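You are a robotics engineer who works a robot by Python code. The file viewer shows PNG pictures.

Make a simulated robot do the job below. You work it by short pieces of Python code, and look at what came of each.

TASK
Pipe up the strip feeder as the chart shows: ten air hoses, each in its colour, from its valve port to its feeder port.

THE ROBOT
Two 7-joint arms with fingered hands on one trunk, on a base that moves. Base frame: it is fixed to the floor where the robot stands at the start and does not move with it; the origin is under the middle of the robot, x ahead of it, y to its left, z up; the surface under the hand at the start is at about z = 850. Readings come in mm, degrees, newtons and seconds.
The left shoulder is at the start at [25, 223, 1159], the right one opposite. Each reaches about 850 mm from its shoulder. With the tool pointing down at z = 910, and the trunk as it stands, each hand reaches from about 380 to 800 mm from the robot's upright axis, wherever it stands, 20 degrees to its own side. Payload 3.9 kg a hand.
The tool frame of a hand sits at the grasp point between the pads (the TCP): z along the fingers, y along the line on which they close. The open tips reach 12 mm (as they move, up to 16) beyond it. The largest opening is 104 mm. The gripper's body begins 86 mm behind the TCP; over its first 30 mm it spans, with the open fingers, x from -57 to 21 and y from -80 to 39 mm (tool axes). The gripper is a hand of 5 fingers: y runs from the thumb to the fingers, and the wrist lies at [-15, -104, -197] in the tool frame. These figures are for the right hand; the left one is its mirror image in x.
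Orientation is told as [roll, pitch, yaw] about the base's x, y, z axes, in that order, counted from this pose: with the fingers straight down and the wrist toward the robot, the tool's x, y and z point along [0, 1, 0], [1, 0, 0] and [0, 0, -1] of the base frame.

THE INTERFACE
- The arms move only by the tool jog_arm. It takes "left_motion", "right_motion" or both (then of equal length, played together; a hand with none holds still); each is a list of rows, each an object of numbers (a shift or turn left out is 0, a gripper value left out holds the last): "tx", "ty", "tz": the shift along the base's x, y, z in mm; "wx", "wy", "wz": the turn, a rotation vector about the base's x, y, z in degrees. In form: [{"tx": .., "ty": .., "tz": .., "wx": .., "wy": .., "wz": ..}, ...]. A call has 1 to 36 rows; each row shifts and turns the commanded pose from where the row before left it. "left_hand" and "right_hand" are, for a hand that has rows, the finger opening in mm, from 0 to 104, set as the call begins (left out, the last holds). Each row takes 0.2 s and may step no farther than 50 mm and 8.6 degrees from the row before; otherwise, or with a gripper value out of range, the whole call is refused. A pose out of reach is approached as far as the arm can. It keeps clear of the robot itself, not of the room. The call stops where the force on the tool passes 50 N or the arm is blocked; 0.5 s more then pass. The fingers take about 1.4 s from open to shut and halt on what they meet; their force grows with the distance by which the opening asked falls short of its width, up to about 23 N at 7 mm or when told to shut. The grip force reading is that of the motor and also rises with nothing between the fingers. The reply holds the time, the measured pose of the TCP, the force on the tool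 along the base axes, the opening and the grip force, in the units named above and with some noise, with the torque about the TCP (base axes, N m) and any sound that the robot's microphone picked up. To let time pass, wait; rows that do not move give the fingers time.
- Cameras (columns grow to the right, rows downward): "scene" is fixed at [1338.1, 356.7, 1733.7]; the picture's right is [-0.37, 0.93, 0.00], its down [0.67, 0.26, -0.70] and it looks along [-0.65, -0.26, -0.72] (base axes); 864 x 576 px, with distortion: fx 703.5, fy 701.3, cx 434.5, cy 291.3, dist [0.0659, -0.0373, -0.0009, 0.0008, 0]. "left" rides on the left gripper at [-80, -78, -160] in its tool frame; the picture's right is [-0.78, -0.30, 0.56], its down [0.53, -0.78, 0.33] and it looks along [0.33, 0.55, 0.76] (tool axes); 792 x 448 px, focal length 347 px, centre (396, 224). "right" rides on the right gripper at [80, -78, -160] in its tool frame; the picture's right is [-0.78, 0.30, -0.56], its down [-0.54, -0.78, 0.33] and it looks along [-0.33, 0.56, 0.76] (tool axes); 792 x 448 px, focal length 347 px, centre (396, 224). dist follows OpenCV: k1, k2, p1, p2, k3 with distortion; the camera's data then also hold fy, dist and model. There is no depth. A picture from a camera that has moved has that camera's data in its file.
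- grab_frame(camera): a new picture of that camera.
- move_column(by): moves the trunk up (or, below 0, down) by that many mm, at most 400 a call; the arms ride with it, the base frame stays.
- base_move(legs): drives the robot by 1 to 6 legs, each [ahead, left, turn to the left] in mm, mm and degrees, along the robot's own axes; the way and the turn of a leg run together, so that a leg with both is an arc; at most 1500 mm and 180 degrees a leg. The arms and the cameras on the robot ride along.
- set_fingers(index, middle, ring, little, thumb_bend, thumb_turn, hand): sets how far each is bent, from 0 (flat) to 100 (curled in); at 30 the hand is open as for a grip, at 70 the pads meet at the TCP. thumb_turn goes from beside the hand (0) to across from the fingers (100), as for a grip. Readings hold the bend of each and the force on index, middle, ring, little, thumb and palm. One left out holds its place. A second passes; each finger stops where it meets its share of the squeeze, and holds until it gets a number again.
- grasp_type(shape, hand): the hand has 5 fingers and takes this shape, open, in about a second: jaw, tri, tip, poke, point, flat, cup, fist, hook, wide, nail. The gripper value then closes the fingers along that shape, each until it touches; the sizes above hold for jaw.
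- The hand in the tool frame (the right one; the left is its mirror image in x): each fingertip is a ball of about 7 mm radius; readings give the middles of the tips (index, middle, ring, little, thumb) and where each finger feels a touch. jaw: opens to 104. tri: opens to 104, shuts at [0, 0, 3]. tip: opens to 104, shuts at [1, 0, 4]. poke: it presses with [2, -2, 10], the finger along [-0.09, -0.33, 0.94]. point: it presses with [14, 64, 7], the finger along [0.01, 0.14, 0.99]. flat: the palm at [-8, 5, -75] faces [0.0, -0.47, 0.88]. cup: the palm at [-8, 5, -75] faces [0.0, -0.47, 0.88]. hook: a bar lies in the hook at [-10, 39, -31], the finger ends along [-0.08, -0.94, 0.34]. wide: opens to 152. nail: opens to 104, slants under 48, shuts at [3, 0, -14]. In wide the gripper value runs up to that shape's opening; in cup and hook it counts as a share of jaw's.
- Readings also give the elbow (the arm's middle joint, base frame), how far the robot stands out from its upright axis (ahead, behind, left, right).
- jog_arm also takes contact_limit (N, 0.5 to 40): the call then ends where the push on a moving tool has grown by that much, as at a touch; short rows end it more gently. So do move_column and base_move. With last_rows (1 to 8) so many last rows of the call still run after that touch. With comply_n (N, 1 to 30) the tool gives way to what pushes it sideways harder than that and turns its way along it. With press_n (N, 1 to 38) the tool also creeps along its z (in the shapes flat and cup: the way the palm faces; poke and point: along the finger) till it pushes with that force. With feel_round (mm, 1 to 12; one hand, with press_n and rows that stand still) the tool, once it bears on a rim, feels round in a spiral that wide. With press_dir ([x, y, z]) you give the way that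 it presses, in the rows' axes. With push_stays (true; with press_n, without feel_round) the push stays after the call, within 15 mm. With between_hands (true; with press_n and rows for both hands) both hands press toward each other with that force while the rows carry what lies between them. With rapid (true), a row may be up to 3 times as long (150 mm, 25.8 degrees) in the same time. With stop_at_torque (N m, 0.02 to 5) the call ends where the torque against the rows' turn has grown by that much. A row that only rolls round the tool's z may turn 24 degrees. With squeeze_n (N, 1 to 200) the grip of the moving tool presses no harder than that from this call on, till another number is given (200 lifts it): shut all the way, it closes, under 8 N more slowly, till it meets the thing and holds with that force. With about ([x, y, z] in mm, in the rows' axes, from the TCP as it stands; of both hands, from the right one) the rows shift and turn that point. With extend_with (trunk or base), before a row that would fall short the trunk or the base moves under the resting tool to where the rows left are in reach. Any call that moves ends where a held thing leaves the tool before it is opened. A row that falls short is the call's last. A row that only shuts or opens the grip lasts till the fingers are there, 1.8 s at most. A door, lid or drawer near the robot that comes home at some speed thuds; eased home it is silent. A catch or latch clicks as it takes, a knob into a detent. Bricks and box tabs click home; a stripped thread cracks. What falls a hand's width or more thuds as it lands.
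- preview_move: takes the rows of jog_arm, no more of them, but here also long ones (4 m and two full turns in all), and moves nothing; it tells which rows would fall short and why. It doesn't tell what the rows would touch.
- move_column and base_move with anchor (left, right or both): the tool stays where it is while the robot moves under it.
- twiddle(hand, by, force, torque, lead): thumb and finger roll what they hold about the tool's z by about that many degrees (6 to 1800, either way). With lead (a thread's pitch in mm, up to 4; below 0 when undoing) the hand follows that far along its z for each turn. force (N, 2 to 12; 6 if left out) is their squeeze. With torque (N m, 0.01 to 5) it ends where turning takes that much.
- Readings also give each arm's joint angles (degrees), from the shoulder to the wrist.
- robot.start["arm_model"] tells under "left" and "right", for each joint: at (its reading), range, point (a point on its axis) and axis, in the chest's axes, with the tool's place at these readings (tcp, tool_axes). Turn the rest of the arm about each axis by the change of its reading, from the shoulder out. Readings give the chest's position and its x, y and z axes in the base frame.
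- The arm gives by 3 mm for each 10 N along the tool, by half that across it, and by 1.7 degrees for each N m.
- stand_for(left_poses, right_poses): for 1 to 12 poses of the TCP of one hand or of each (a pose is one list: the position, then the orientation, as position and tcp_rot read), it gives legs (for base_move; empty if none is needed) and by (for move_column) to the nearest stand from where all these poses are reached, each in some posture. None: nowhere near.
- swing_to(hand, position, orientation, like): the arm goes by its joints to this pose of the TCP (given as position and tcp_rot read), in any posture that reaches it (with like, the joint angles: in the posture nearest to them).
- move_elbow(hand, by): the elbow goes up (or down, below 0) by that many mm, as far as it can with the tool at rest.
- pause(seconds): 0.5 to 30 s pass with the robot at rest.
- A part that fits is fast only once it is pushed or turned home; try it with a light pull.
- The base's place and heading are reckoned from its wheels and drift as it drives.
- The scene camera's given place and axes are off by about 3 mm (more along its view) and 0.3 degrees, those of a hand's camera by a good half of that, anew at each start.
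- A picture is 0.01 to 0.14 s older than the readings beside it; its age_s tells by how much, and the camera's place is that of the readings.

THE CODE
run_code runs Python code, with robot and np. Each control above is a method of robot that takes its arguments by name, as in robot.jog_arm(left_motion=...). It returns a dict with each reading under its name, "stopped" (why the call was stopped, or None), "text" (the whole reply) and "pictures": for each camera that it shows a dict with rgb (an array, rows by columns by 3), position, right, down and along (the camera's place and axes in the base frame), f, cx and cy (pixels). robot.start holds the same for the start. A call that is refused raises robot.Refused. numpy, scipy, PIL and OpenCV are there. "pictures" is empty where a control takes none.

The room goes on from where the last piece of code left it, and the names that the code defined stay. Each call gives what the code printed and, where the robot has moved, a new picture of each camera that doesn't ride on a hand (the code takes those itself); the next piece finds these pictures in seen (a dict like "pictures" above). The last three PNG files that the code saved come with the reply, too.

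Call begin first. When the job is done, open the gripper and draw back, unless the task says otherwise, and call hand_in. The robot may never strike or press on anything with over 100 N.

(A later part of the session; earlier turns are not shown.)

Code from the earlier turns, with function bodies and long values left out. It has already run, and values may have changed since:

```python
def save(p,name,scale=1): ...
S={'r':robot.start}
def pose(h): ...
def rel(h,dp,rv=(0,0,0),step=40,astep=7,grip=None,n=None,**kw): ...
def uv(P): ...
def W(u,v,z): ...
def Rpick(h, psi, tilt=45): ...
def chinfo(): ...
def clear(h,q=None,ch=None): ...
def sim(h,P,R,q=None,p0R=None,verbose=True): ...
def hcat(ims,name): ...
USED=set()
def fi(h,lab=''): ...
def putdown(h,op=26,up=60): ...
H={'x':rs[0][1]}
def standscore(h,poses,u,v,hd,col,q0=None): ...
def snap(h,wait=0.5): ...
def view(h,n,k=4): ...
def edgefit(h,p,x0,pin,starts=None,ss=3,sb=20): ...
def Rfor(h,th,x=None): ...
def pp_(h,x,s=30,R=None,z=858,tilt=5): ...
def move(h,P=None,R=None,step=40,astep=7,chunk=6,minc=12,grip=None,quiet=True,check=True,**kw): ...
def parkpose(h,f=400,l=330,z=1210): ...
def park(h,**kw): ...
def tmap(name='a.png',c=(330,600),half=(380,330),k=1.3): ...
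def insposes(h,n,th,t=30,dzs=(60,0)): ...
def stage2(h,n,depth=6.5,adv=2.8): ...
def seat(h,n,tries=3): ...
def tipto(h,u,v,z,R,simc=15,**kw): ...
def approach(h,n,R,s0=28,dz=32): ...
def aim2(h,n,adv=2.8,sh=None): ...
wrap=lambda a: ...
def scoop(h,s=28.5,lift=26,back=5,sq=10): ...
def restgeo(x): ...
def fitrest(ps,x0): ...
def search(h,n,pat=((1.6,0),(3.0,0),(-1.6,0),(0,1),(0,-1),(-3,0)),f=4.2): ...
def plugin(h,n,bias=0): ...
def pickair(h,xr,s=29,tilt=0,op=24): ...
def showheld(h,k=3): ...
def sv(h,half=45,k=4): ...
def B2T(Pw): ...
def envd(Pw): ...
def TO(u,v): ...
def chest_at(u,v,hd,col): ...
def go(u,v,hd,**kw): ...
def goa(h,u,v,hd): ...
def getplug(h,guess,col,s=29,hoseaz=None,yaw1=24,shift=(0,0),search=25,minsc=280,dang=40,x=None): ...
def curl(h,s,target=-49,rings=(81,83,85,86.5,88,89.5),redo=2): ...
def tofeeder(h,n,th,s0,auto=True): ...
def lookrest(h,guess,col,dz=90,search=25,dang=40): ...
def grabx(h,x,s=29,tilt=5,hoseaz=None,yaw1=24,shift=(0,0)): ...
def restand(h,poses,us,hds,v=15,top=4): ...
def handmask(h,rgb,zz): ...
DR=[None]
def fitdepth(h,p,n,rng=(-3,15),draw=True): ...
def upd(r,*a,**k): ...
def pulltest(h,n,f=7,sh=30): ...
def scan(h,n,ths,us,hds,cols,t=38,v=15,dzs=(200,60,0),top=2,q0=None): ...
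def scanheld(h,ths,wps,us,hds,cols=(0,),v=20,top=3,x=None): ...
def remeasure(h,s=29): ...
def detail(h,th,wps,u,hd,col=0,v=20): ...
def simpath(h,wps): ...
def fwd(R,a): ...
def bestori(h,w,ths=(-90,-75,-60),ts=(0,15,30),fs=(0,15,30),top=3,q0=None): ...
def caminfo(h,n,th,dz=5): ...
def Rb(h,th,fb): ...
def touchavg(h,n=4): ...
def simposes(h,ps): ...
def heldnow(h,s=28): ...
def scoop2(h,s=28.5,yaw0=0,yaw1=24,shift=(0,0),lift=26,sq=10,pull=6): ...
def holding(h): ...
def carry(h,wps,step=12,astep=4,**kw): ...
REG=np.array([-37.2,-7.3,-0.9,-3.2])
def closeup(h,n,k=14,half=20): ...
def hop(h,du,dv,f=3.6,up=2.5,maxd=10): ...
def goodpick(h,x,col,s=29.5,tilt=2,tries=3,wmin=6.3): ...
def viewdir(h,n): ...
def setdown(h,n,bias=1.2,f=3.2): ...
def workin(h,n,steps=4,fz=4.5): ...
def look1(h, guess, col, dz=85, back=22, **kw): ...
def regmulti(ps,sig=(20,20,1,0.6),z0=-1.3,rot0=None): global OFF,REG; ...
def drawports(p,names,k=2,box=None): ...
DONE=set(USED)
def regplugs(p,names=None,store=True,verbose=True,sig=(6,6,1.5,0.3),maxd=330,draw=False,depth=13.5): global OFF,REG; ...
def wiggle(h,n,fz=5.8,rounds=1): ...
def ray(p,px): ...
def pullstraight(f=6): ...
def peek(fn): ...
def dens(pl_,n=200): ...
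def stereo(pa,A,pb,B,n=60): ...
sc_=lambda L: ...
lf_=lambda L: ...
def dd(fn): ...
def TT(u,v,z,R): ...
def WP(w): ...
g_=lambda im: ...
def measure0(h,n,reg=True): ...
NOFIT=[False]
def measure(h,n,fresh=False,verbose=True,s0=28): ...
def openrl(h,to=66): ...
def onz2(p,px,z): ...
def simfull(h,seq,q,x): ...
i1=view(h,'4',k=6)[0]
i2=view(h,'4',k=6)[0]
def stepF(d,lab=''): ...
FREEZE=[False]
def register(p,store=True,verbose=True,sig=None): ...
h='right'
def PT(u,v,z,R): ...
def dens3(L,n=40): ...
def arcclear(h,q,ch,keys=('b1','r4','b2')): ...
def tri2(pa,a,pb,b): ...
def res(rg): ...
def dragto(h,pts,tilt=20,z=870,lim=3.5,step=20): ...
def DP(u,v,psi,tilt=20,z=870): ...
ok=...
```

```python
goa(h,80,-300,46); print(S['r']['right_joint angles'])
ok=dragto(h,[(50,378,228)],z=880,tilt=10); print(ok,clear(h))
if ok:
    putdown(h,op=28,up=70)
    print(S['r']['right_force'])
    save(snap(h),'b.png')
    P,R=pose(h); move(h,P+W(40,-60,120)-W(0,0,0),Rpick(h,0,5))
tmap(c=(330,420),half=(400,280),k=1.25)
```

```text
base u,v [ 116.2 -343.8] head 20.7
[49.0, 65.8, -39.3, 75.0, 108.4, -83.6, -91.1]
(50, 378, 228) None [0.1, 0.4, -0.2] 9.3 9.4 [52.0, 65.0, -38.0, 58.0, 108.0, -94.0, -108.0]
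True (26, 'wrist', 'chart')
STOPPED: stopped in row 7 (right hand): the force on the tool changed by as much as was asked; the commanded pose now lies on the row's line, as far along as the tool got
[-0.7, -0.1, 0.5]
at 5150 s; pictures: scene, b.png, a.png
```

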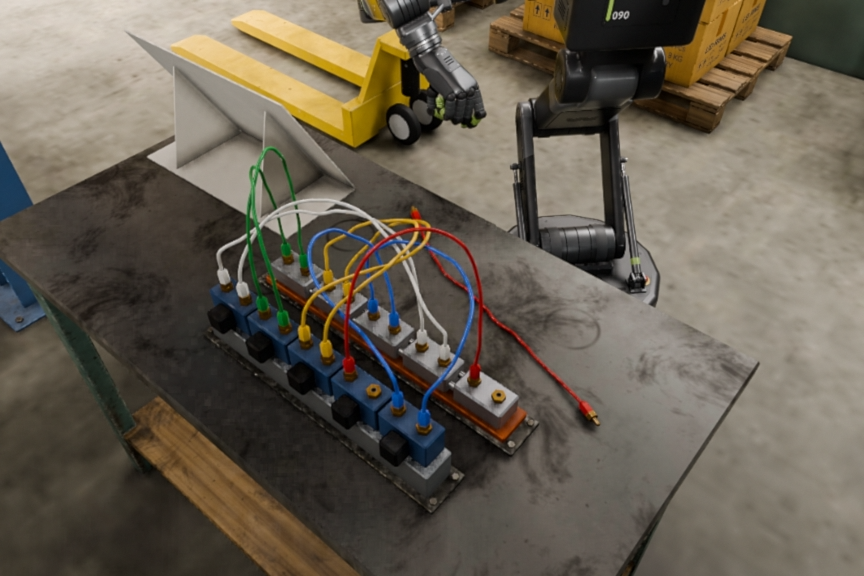

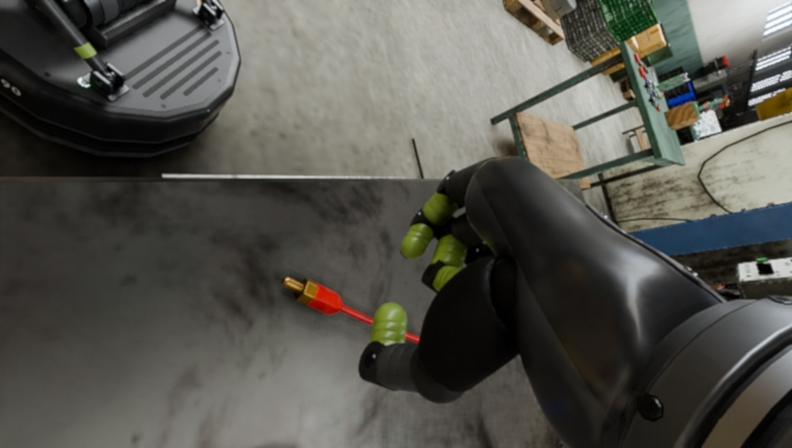

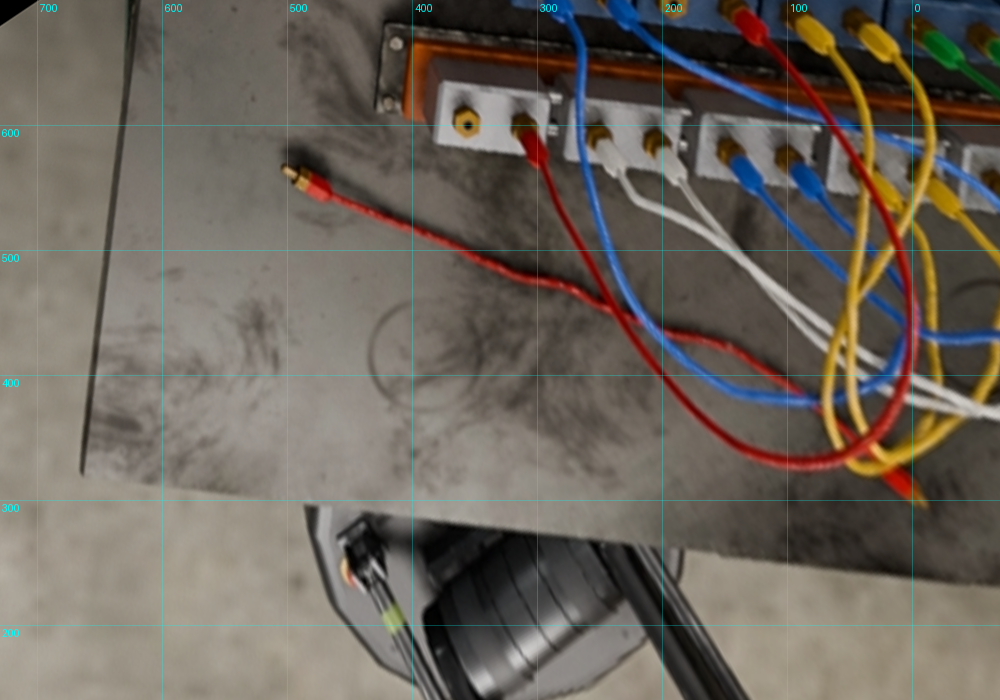

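```python
P,R=pose(h); move(h,P+W(60,-80,100)-W(0,0,0),Rpick(h,-35,0)); print(S['r']['right_joint angles'])
P,R=parkpose(h); print(sim(h,P,R)); park(h)
g=np.array([505,567,58.])
Pp,Rp=pp_(h,g,29.5,tilt=2)
pk=[(Pp+np.array([0,0,90]),Rp),(Pp,Rp),(Pp+np.array([0,0,30]),Rpick(h,-98,0))]+insposes(h,'A',-100,t=42,dzs=(50,0))
q0=np.array(S['r']['right_joint angles']); out=[]
for col in (0,-100):
  for u_ in (450,550,650):
    for v_ in (-30,-110):
        for hd in (0,15,30,45):
            s,qs=standscore(h,pk,u_,v_,hd,col,q0); out.append((round(float(s)),u_,v_,hd,col,qs[1].tolist(),qs[-1].tolist()))
out.sort(key=lambda o:-o[0])
for o in out[:8]: print(o, arcclear(h,np.array(o[6]),chest_at(o[1],o[2],o[3],o[4])))
```

```text
[77.9, 72.0, -31.5, 114.1, 88.3, -97.8, 22.5]
sim err 0 marg 11 (254, 'elbow', 'table') [ 80.  85. -30. 133.  73. -79.  47.]
(array([ 80.3,  85.4, -30.1, 133.4,  72.6, -78.8,  46.7]), np.float64(3.760510089250386e-13), (254, 'elbow', 'table'))
(23, 650, -30, 0, 0, [78.0, 22.0, -89.0, 85.0, 39.0, -86.0, 91.0], [84.0, 12.0, -86.0, 55.0, 28.0, -86.0, 35.0]) (59, 'palm', 'r4')
(21, 650, -30, 0, -100, [106.0, 25.0, -99.0, 97.0, 58.0, -89.0, 98.0], [109.0, 17.0, -98.0, 68.0, 47.0, -93.0, 38.0]) (59, 'palm', 'r4')
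(20, 650, -110, 15, 0, [74.0, 36.0, -81.0, 80.0, 38.0, -83.0, 86.0], [82.0, 24.0, -79.0, 45.0, 25.0, -81.0, 30.0]) (54, 'palm', 'r4')
(20, 650, -110, 30, 0, [69.0, 59.0, -78.0, 95.0, 40.0, -86.0, 94.0], [81.0, 52.0, -83.0, 69.0, 30.0, -89.0, 38.0]) (56, 'palm', 'r4')
(19, 650, -30, 15, 0, [77.0, 43.0, -90.0, 100.0, 40.0, -90.0, 100.0], [88.0, 37.0, -94.0, 77.0, 35.0, -93.0, 46.0]) (61, 'palm', 'r4')
(19, 550, -30, 0, -100, [107.0, 8.0, -101.0, 85.0, 62.0, -90.0, 103.0], [108.0, 1.0, -98.0, 55.0, 48.0, -95.0, 39.0]) (61, 'palm', 'r4')
(19, 550, -110, 15, -100, [104.0, 26.0, -98.0, 82.0, 58.0, -91.0, 96.0], [104.0, 16.0, -91.0, 48.0, 39.0, -93.0, 32.0]) (59, 'palm', 'r4')
(19, 650, -110, 15, -100, [101.0, 42.0, -94.0, 93.0, 54.0, -90.0, 91.0], [104.0, 32.0, -90.0, 62.0, 39.0, -91.0, 30.0]) (63, 'palm', 'r4')
at 5156 s; pictures: scene
```

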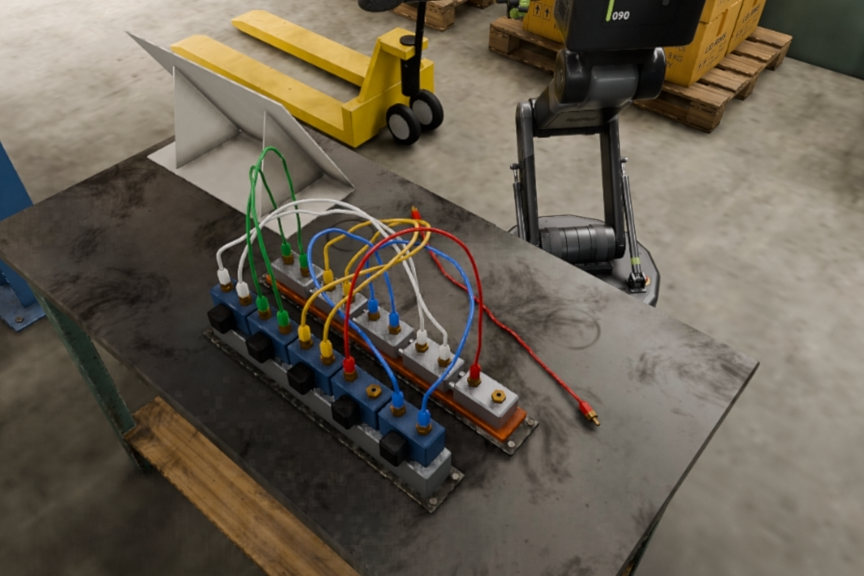

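```python
go(640,-100,15)
P1=W(*TO(560,520),1020); R1=Rpick(h,-100,22)
print(sim(h,P1,R1)); move(h,P1,R1,step=30)
p=snap(h); drawports(p,['1','2','3','4','5','A','B','C','D'],k=2).save('b.png')
```

```text
drive clearance (272, 'right', 'elbow', 'table') (196, 'right', 'tcp', 'press')
base u,v [ 118.7 -340.5] head -10.5
base u,v [656.2 -81.8] head -11.0
sim err 0 marg 11 (180, 'cam', 'press') [  96.   31.  -83.   85.   49. -102.   57.]
(array([  95.8,   30.9,  -83.1,   85.4,   48.7, -101.9,   56.6]), np.float64(2.1469681044178128e-13), (180, 'cam', 'press'))
at 5169 s; pictures: scene, b.png
```

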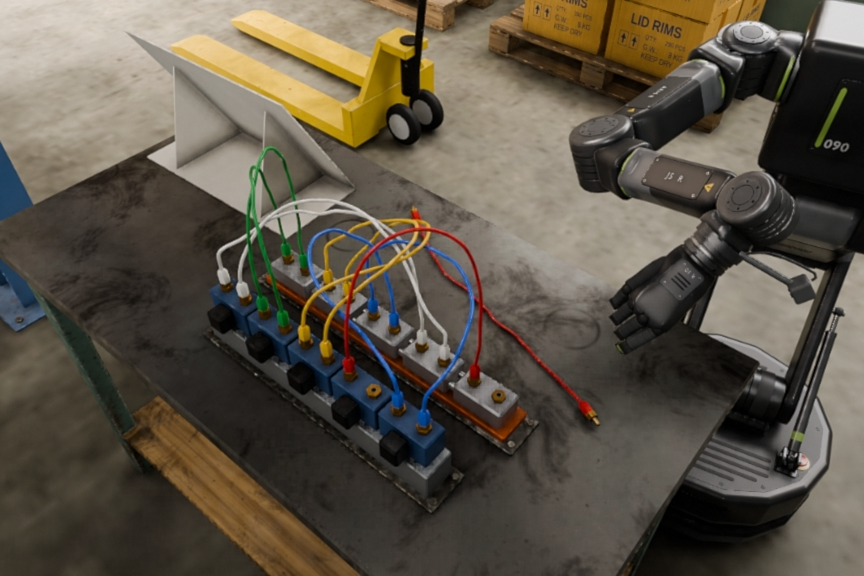

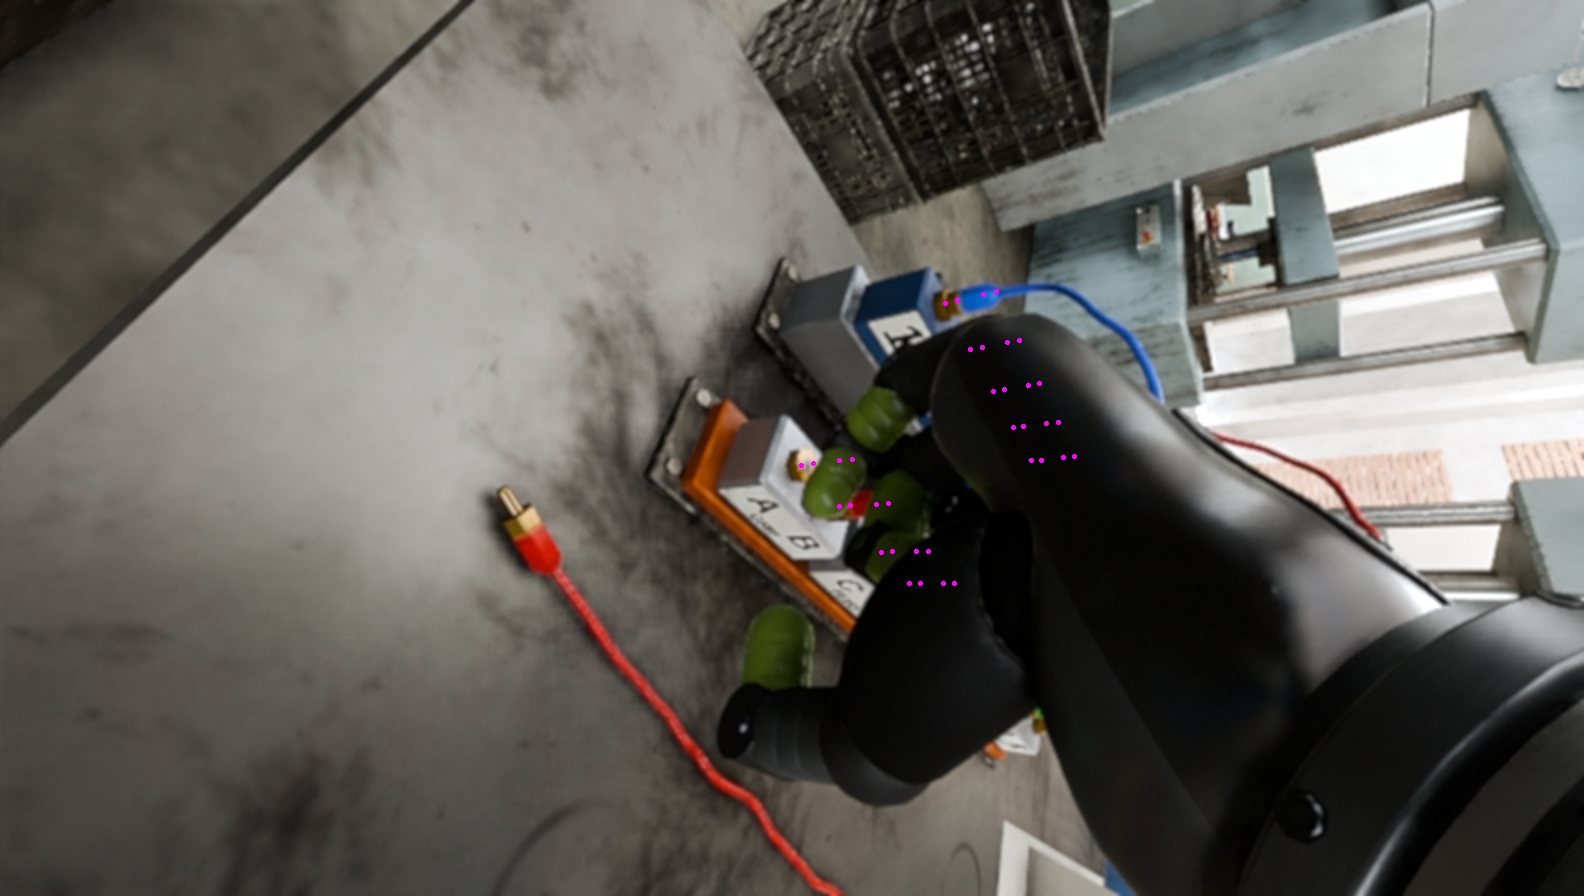

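```python
Xp=uv(onz2(p,(503/2,488/2),856)); Xq=uv(onz2(p,(553/2,570/2),857)); Xh=uv(onz2(p,(620/2,662/2),853))
psi=np.degrees(np.arctan2(*(Xp-Xq)[:2])); haz=np.degrees(np.arctan2(*(Xh-Xq)[:2])); print(Xp,psi,haz)
g=np.array([Xp[0],Xp[1],psi])
x,xr=lookrest(h,g,'red')
ok,x=goodpick(h,(x+xr[:3])/2,'red',tilt=2)
print(ok,x,wrap(haz-(x[2]+180)))
```

```text
[498.6 568.3 856. ] 57.95950013738714 -114.79976877912016
[(204, [499.0, 567.0, 58.0, 11.0, 16.0]), (204, [499.0, 567.0, 58.0, 11.0, 16.0]), (203, [500.0, 567.0, 59.0, 2.0, 18.0])]
flat [499.5 566.4  60.5] 713 rest [498.9 567.3  57.7  11.2  15.7]
  idx [  4.5  10.6 -13. ] mid [ -8.1  -1.6 -58.9] thumb [  1.7 -13.3 -14.5] touch [[3.8, 5.9, -13.1], None, None, None, [2.8, -8.4, -12.8]] ff [20.2, 0.1, 0.1, 0.0, 19.0, 0.1] w 6.6 F [0.4, 0.5, -0.5] pos [471.5 550.6 851.6]
w 6.7 pin [  2.8  -1.6 -13.3]
True [499.2 566.9  59.1] 6.0939823991342905
at 5190 s; pictures: scene, a.png
```

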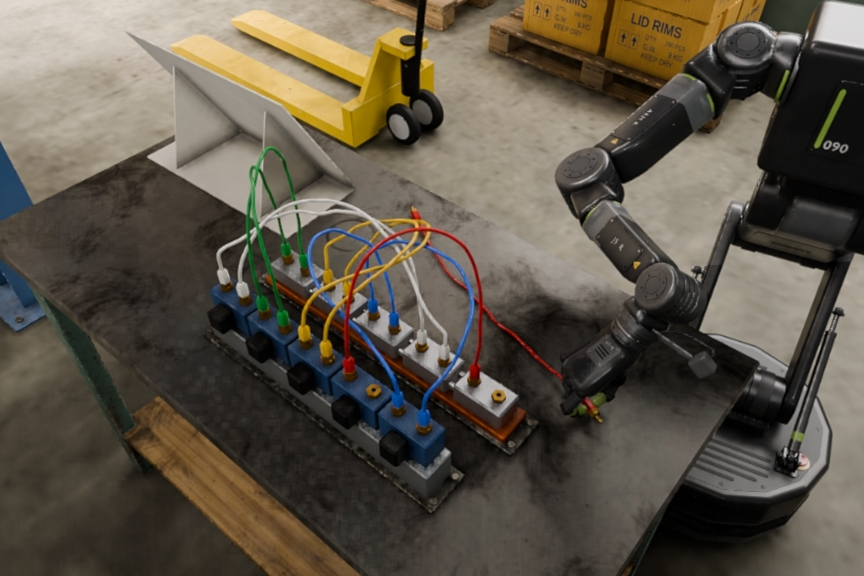

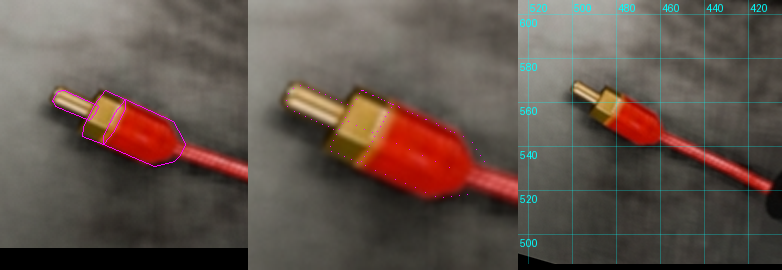

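```python
ok=scoop2(h,29.5,yaw0=8,shift=(42,-10))
print(ok,H['x'],S['r']['right_finger forces'],S['r']['right_bend'])
hcat([H['sv'],sv(h,k=4),showheld(h)],'a.png')
```

```text
held [4.0, 2.0, -7.0, 31.0, -68.0, 9.0, 6.0] 202 [72.0, 100.0, 76.0, 60.0, 50.0, 99.0] [10.3, 0.0, 0.0, 0.0, 12.0, 0.1] [[-24.6, -4.6, -11.4], [-43.5, 22.3, -12.3]]
held [4.0, -1.0, -7.0, 30.0, -59.0, 7.0, 4.0] 201 [73.0, 100.0, 78.0, 77.0, 50.0, 100.0] [7.3, 0.1, 0.1, 0.0, 10.3, 0.1] [[-26.2, -8.3, -17.1], [-36.5, -5.9, -21.2]]
 ring 81.5 [80.0, 80.0] ff 7.8 10.5 x [4.0, -1.0, -7.0, 30.0, -56.0, 7.0, 3.0] 203
 ring 83 [82.0, 82.0] ff 7.8 10.6 x [4.0, -1.0, -7.0, 30.0, -52.0, 6.0, 3.0] 203
 ring 84.5 [83.0, 84.0] ff 7.9 10.2 x [3.0, -0.0, -7.0, 30.0, -51.0, 5.0, 3.0] 202
 ring 86 [85.0, 86.0] ff 8.1 10.1 x [3.0, -1.0, -7.0, 30.0, -51.0, 5.0, 3.0] 202
True [  3.3  -0.6  -7.1  30.1 -50.9   4.6   3. ] [8.1, 0.0, 0.0, 0.0, 10.1, 0.0] [73.0, 100.0, 85.0, 86.0, 50.0, 100.0]
at 5235 s; pictures: scene, a.png
```

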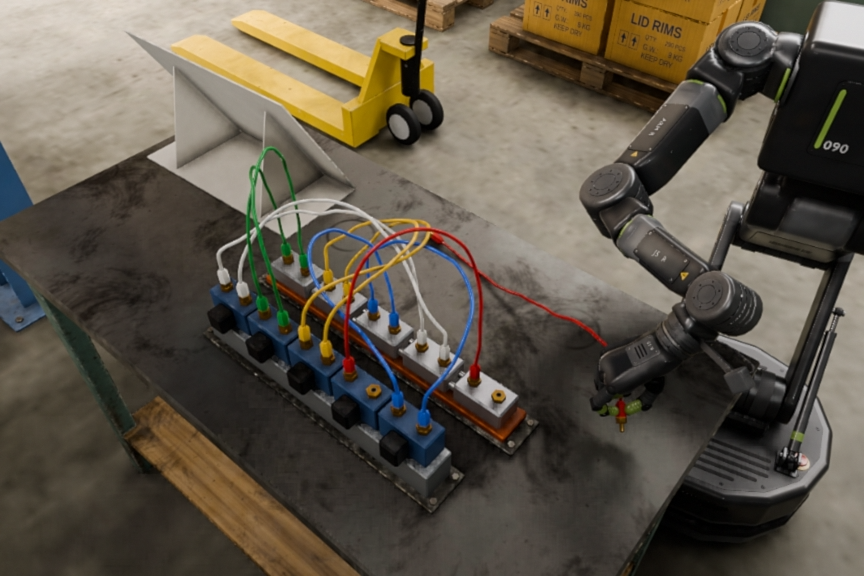

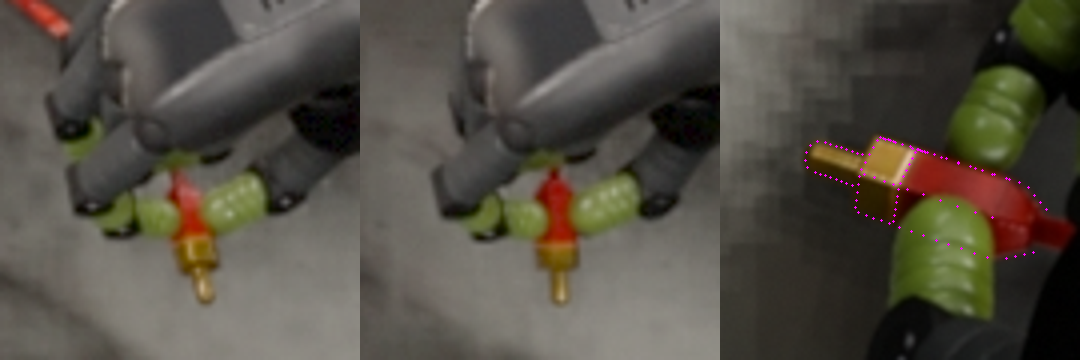

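```python
Rv=Rfor(h,-96)
wps=[TT(565,570,935,Rpick(h,-92,25)),TT(490,605,960,Rv)]
simpath(h,wps)
ok=carry(h,wps); print(ok,S['r']['right_joint angles'])
p=snap(h); print(regplugs(p,sig=(8,8,1.2,0.6),maxd=380)); heldnow(h,30)
Rv=Rfor(h,-96)
approach(h,'A',Rv,30)
print(H['x'],S['r']['right_force'])
```

```text
[496. 578. 935.] sim err 0 marg 12 (109, 'palm', 'table') [ 85.  31. -77.  78.  38. -91.  44.]
[417. 604. 960.] sim err 0 marg 19 (132, 'palm', 'feeder') [ 92.  23. -90.  59.  33. -96.  28.]
[496. 578. 935.] ff 8.1 9.7 gap 23.1 (143, 'palm', 'feeder')
[417. 604. 960.] ff 8.0 9.7 gap 23.0 (133, 'palm', 'feeder')
True [86.4, 22.4, -78.3, 59.7, 23.1, -98.7, 22.6]
regplugs [-86.1 -33.1  -0.3  -6.8] {'1': 209, '2': 44, 'B': 171, 'C': 197, 'D': 155} {'A': [0.0, -0.2]}
[-86.1 -33.1  -0.3  -6.8]
held [3.0, -1.0, -7.0, 32.0, -42.0, 8.0, 4.0] 194 [73.0, 100.0, 85.0, 86.0, 50.0, 100.0] [8.0, 0.0, 0.0, 0.0, 9.7, 0.0] [[-24.0, -16.1, -31.9], [-33.2, -14.0, -40.1]]
reg2 failed
regplugs [-87.5 -33.3  -2.8  -6.9] {'1': 161, '2': 32, 'B': 200, 'C': 139, 'D': 98} {'A': [-0.1, -0.1]}
pin [ 2.8  0.4 -7.3] held [  2.4  -0.8  -6.8  31.9 -44.5   5.8   3.8] score 170 tip-port [-0.6 -0.9 33.4] lean [ 2.2 -2.1]
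 [73.0, 100.0, 85.0, 86.0, 50.0, 100.0] idx [  3.7  11.  -10.8] mid [ -9.5  -2.3 -59.5] th [  4.9 -11.  -14. ] ff [8.0, 0.0, 0.0, 0.0, 9.4, 0.1] [[3.1, 8.1, -6.1], None, None, None, [3.0, -6.8, -9.2]] None
regplugs [-86.1 -33.2  -1.   -6.8] {'1': 150, '2': 20, 'B': 162, 'C': 56, 'D': 91} {'A': [0.1, -0.1]}
pin [ 2.8  0.4 -7.3] held [  2.4  -0.5  -6.8  32.2 -41.2   7.6   4.1] score 175 tip-port [-3.7  1.2 13.3] lean [-3.3  1.4]
[  2.4  -0.5  -6.8  32.2 -41.2   7.6   4.1] [0.2, 0.4, -0.7]
at 5262 s; pictures: scene, a.png, b.png
```

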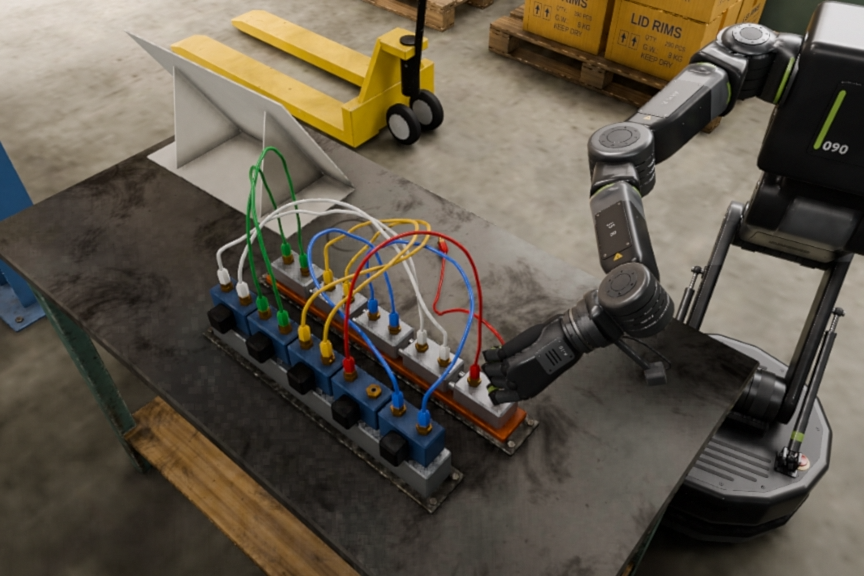

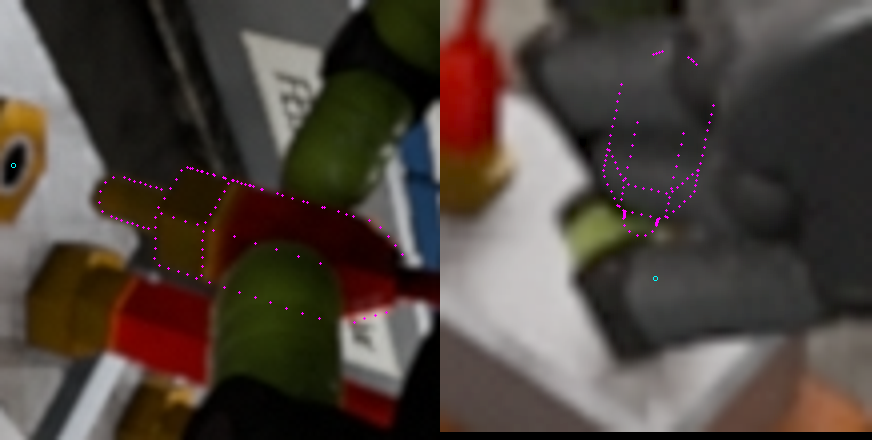

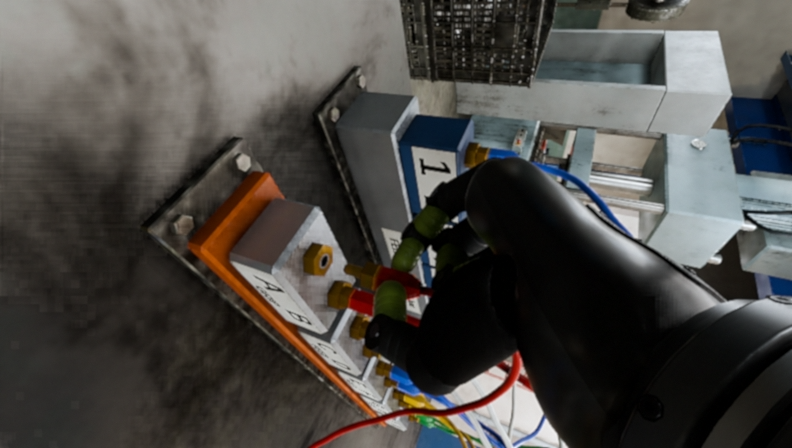

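```python
fits=[]
for k in range(3):
    p=snap(h,0.2); q=dict(p); q['rgb']=(255*(p['rgb']/255.)**0.6).astype(np.uint8)
    rs=edgefit(h,q,H['x'],H['pin'],starts=[np.r_[H['x'][:4],t_,6,4] for t_ in (-42,-50)]); fits.append(rs[0][1]); print(round(-rs[0][0]),rs[0][1])
H['p']=p; H['x']=np.mean(fits,0); i1=view(h,'A',k=6)[0]
xa=H['x'].copy(); H['x']=np.array([2.6,-0.8,-6.9,31.6,-46,5.5,3.8]); i2=view(h,'A',k=6)[0]; H['x']=xa
hcat([g_(i1),g_(i2)],'a.png')
```

```text
Traceback (most recent call last):
  File "code477", line 3, in <module>
    p=snap(h,0.2); q=dict(p); q['rgb']=(255*(p['rgb']/255.)**0.6).astype(np.uint8)
  File "code70", line 8, in snap
    if h!='scene' and wait: upd(robot.pause(seconds=wait))
                                ~~~~~~~~~~~^^^^^^^^^^^^^^
Refused: 0.2 is not a number from 0.5 to 30
at 5262 s; pictures: none, as the robot has not moved
```

```python
fits=[]
for k in range(3):
    p=snap(h); q=dict(p); q['rgb']=(255*(p['rgb']/255.)**0.6).astype(np.uint8)
    rs=edgefit(h,q,H['x'],H['pin'],starts=[np.r_[H['x'][:4],t_,6,4] for t_ in (-42,-50)]); fits.append(rs[0][1]); print(round(-rs[0][0]),rs[0][1])
H['p']=p; H['x']=np.mean(fits,0); i1=view(h,'A',k=6)[0]
xa=H['x'].copy(); H['x']=np.array([2.6,-0.8,-6.9,31.6,-46,5.5,3.8]); i2=view(h,'A',k=6)[0]; H['x']=xa
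hcat([g_(i1),g_(i2)],'a.png')
```

```text
187 [  2.4  -0.8  -6.6  31.5 -42.4   7.7   4.4]
187 [  1.9  -0.6  -6.7  32.2 -42.2   7.6   4.3]
186 [  2.1  -0.7  -6.7  31.9 -41.9   7.8   4.4]
at 5273 s; pictures: scene, a.png
```

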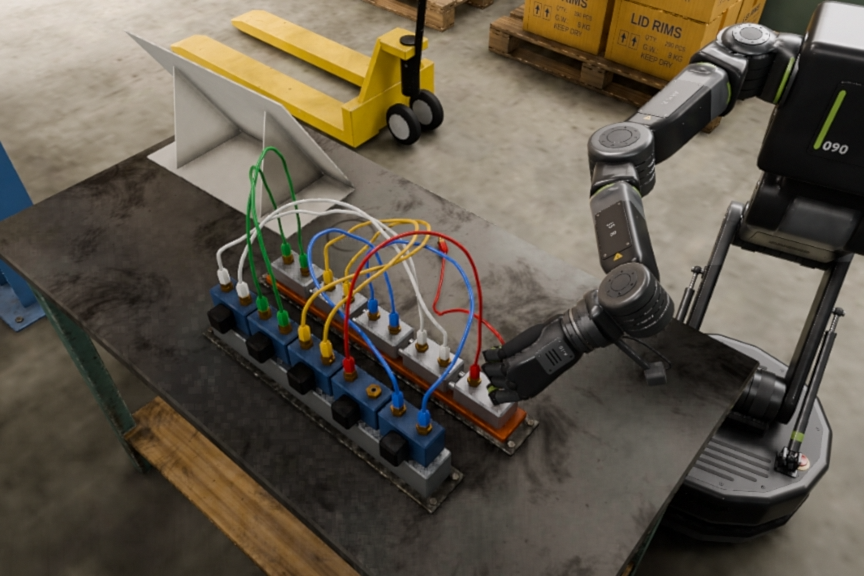

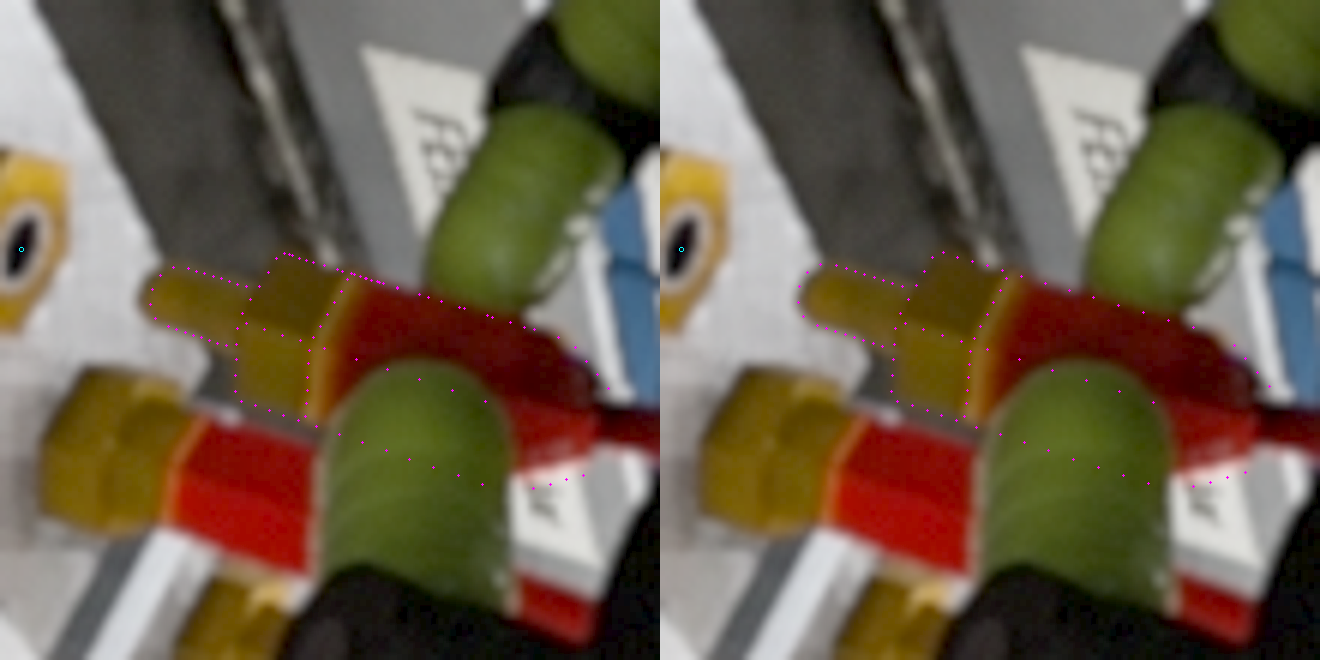

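```python
H['x']=np.array([2.4,-0.8,-6.8,31.7,-44.5,6.3,4.0]); NOFIT[0]=True
d=setdown(h,'A',bias=1.8); print(d)
```

```text
regplugs [-85.2 -34.6  -0.8  -6.9] {'1': 139, '2': 20, 'B': 130, 'C': 39, 'D': 100} {'A': [0.0, 0.0]}
tip-port [-3.1  1.3  7.1] lean [-0.2 -0.1]
regplugs [-86.8 -33.8  -0.8  -6.9] {'1': 125, '2': 17, 'B': 123, 'C': 32, 'D': 79} {'A': [-0.0, -0.0]}
tip-port [-0.9  0.6  4.1] lean [-0.2  0. ]
went down 12.0 from 4.1 [-0.4  0.8  4.1]
regplugs [-86.8 -33.8  -1.3  -6.9] {'1': 118, '2': 17, 'B': 63, 'C': 22, 'D': 70} {}
A depth 4.4 lean 2.0 score 149
 [73.0, 100.0, 85.0, 86.0, 50.0, 100.0] idx [  3.4  11.7 -11.8] mid [ -9.5  -2.3 -59.5] th [  4.9 -11.  -14. ] ff [8.2, 0.1, 0.0, 0.0, 8.7, 0.0] [[1.4, 8.5, -5.7], None, None, None, [3.2, -6.7, -7.8]] None
4.448231471825434
at 5293 s; pictures: scene, a.png
```

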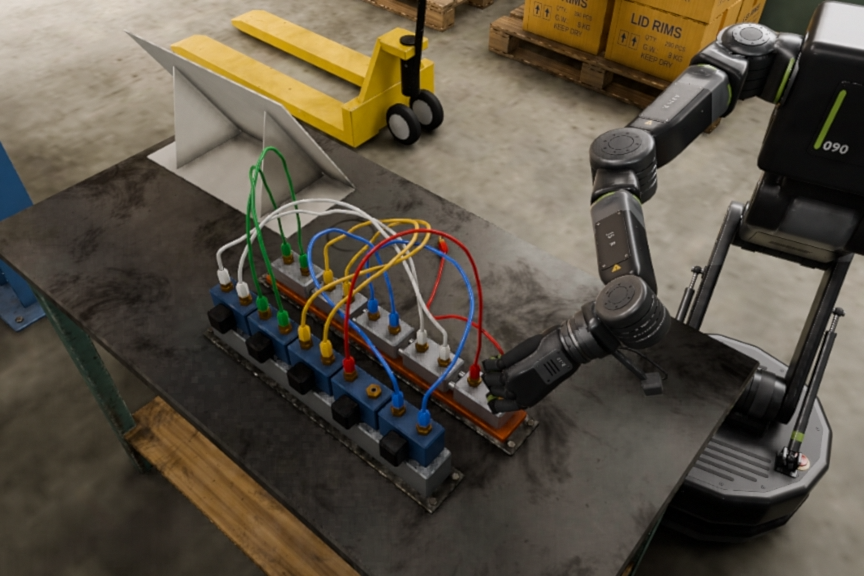

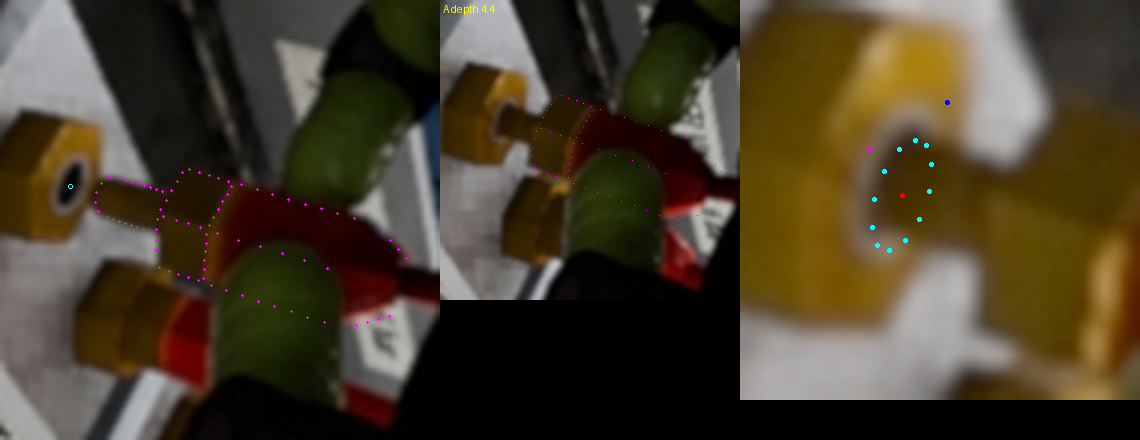

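```python
FREEZE[0]=True; REG[:]=[-86.6,-33.6,-0.9,-6.9]
d=wiggle(h,'A',fz=6.3); print(d); fi(h)
if d<6.3:
    d=wiggle(h,'A',fz=6.8); print(d); fi(h)
```

```text
[-0.1  0.5  4.8] 8.0 9.3
   [-0.1 -0.1  5.2] 8.1 9.6
   [0.4 0.6 2.8] 8.1 9.1
   [-0.2  0.6  4.1] 8.3 9.2
   [-0.1  0.4  6. ] 8.3 9.1
   [-0.   0.6  6.6] 8.3 9.8
A depth 7.3 lean 4.7 score 150
7.262216156316424
 [73.0, 100.0, 86.0, 86.0, 50.0, 100.0] idx [  3.4  11.7 -11.8] mid [ -9.5  -2.3 -59.5] th [  4.9 -11.  -14. ] ff [8.3, 0.0, 0.0, 0.1, 9.8, 0.1] [[-0.2, 8.3, -5.4], None, None, None, [2.8, -6.8, -7.4]] None
at 5306 s; pictures: scene, b.png
```

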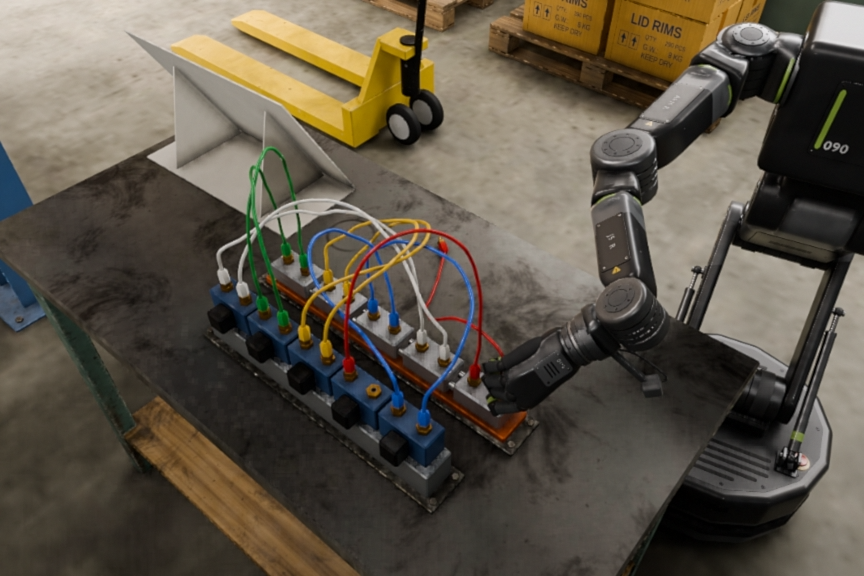

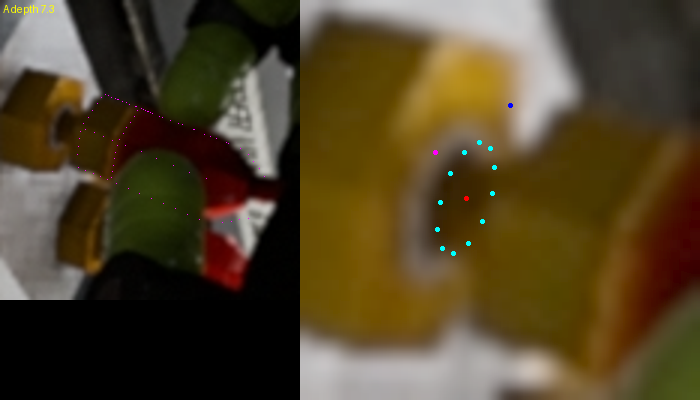

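```python
openrl(h,70)
p=snap(h); DR[0]=(1,10); d,im=fitdepth(h,p,'A')
if d>6:
    d2,im=stage2(h,'A',7); hcat([g_(im),closeup(h,'A',k=10,half=23)[0]],'a.png'); save(snap(h),'b.png')
```

```text
[73.0, 100.0, 72.0, 74.0, 50.0, 100.0] [8.6, 0.0, 0.0, 0.1, 9.5, 0.0] [0.9, 0.4, 5.5] [[-26.9, 3.4, -4.0], [-39.7, 2.3, -17.9]]
A depth 7.0 lean 1.2 score 139
A depth 7.3 lean 3.8 score 203
pinch error [-1.4 -0.1 -2. ]
at 5329 s; pictures: scene, a.png, b.png
```

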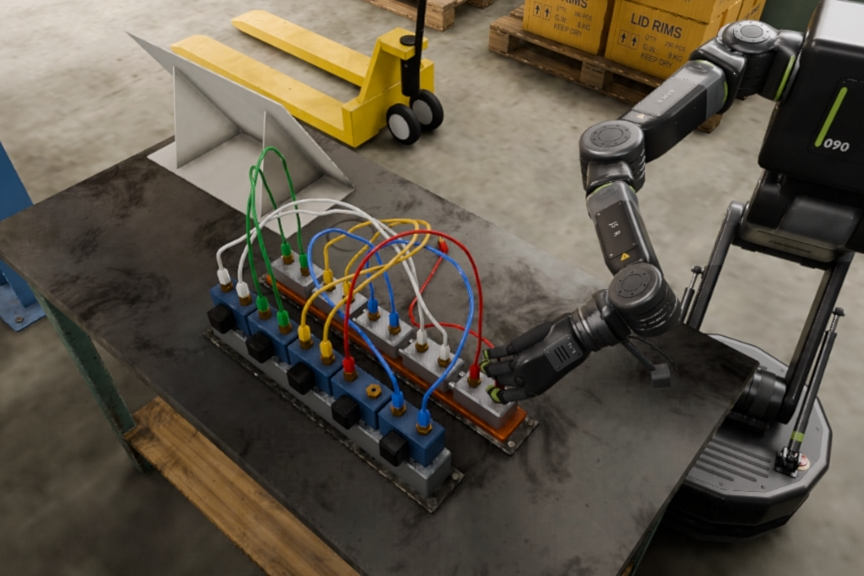

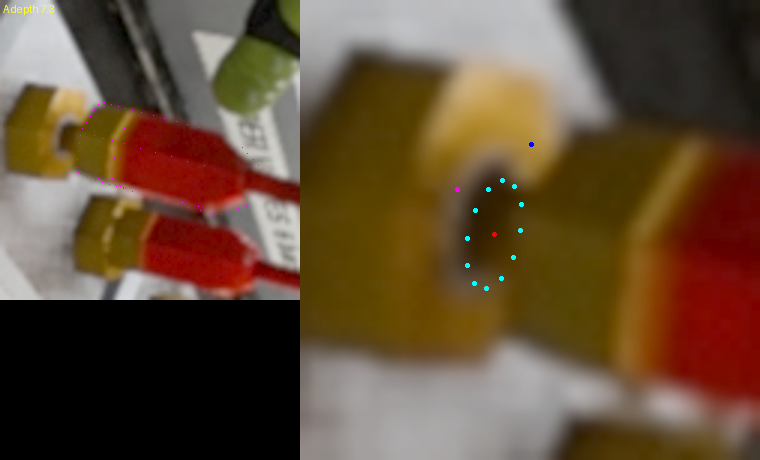

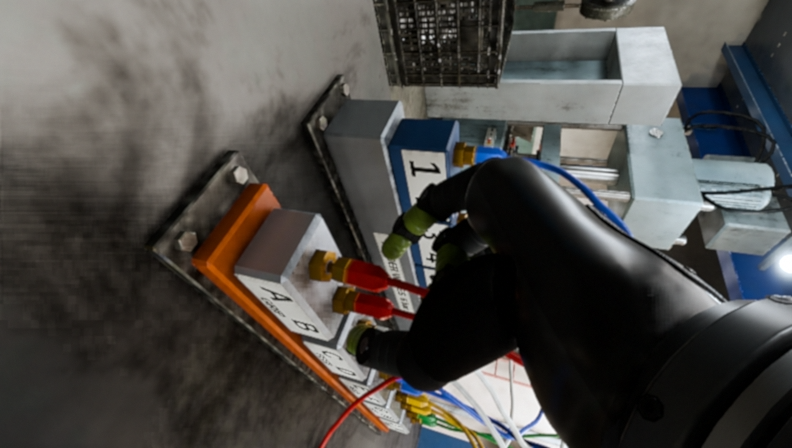

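```python
DR[0]=(4,15)
d,im=aim2(h,'A')
ok,d,im=seat(h,'A'); print(ok,d)
hcat([g_(im),closeup(h,'A',k=10,half=23)[0]],'a.png'); save(snap(h),'b.png')
```

```text
A depth 7.7 lean 3.2 score 202
pinch error [1.5 0.5 1.2]
closed 22.4 [10.4, 0.0, 0.0, 0.1, 12.4, 0.0]
push 7/2 10/1 13/1 4/1 dz -13.5 False
A depth 10.8 lean 3.9 score 185
A depth 10.9 lean 4.0 score 189
pinch error [ -3.2  -1.6 -12.2]
A depth 13.0 lean 0.0 score 195
pinch error [1.  0.9 3.2]
closed 20.9 [9.1, 0.0, 0.1, 0.0, 10.2, 0.0]
   [sound] ['heard: snap']
['heard: snap']
push 7/1 10/1 11/0 dz -4.4 True
A depth 14.3 lean -1.3 score 199
True 14.251911411711127
at 5370 s; pictures: scene, a.png, b.png
```

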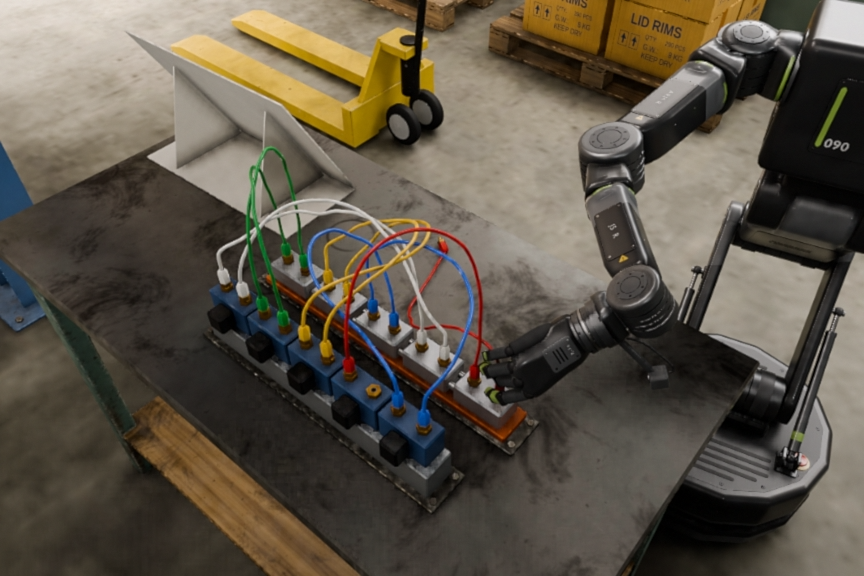

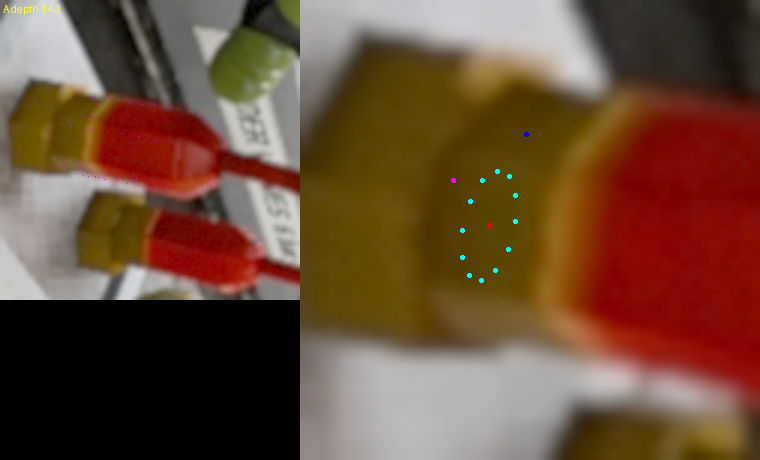

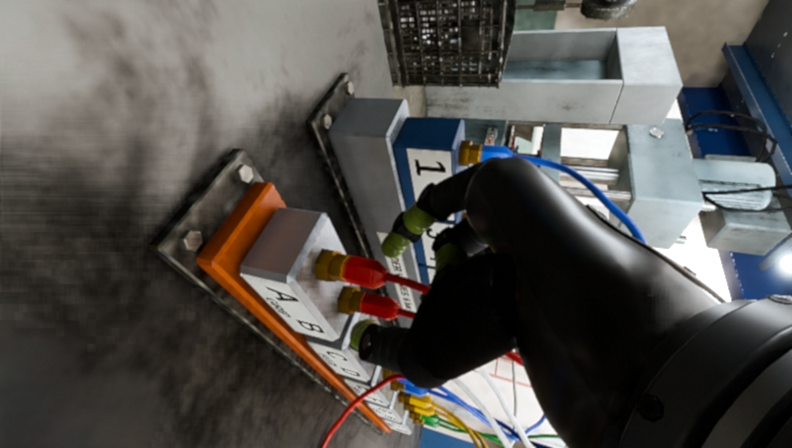

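```python
DR[0]=None; DONE.add('A'); USED.add('A'); NOFIT[0]=False; FREEZE[0]=False
r=rel(h,np.array([0,0,10.]),step=6,contact_limit=8); print(r['stopped'])
openrl(h,52)
r=rel(h,W(75,5,35)-W(0,0,0),step=12,contact_limit=8); print(r['stopped'],r['right_force'])
P,R=pose(h); move(h,P+W(20,-60,70)-W(0,0,0),Rpick(h,-85,25),contact_limit=8)
r=upd(robot.grasp_type(shape='nail',hand=h))
P,R=pose(h); move(h,P+W(-20,-120,120)-W(0,0,0),fwd(Rpick(h,-75,5),15))
park(h); tmap(c=(300,480),half=(330,280),k=1.5)
```

```text
None
[56.0, 100.0, 54.0, 55.0, 55.0, 99.0] [0.1, 0.0, 0.1, 0.1, 0.0, 0.0] [0.2, 0.8, 0.3] [[-28.3, 28.2, 0.6], [-42.7, 28.8, -12.5]]
None [0.9, 0.0, 0.8]
at 5387 s; pictures: scene, a.png
```

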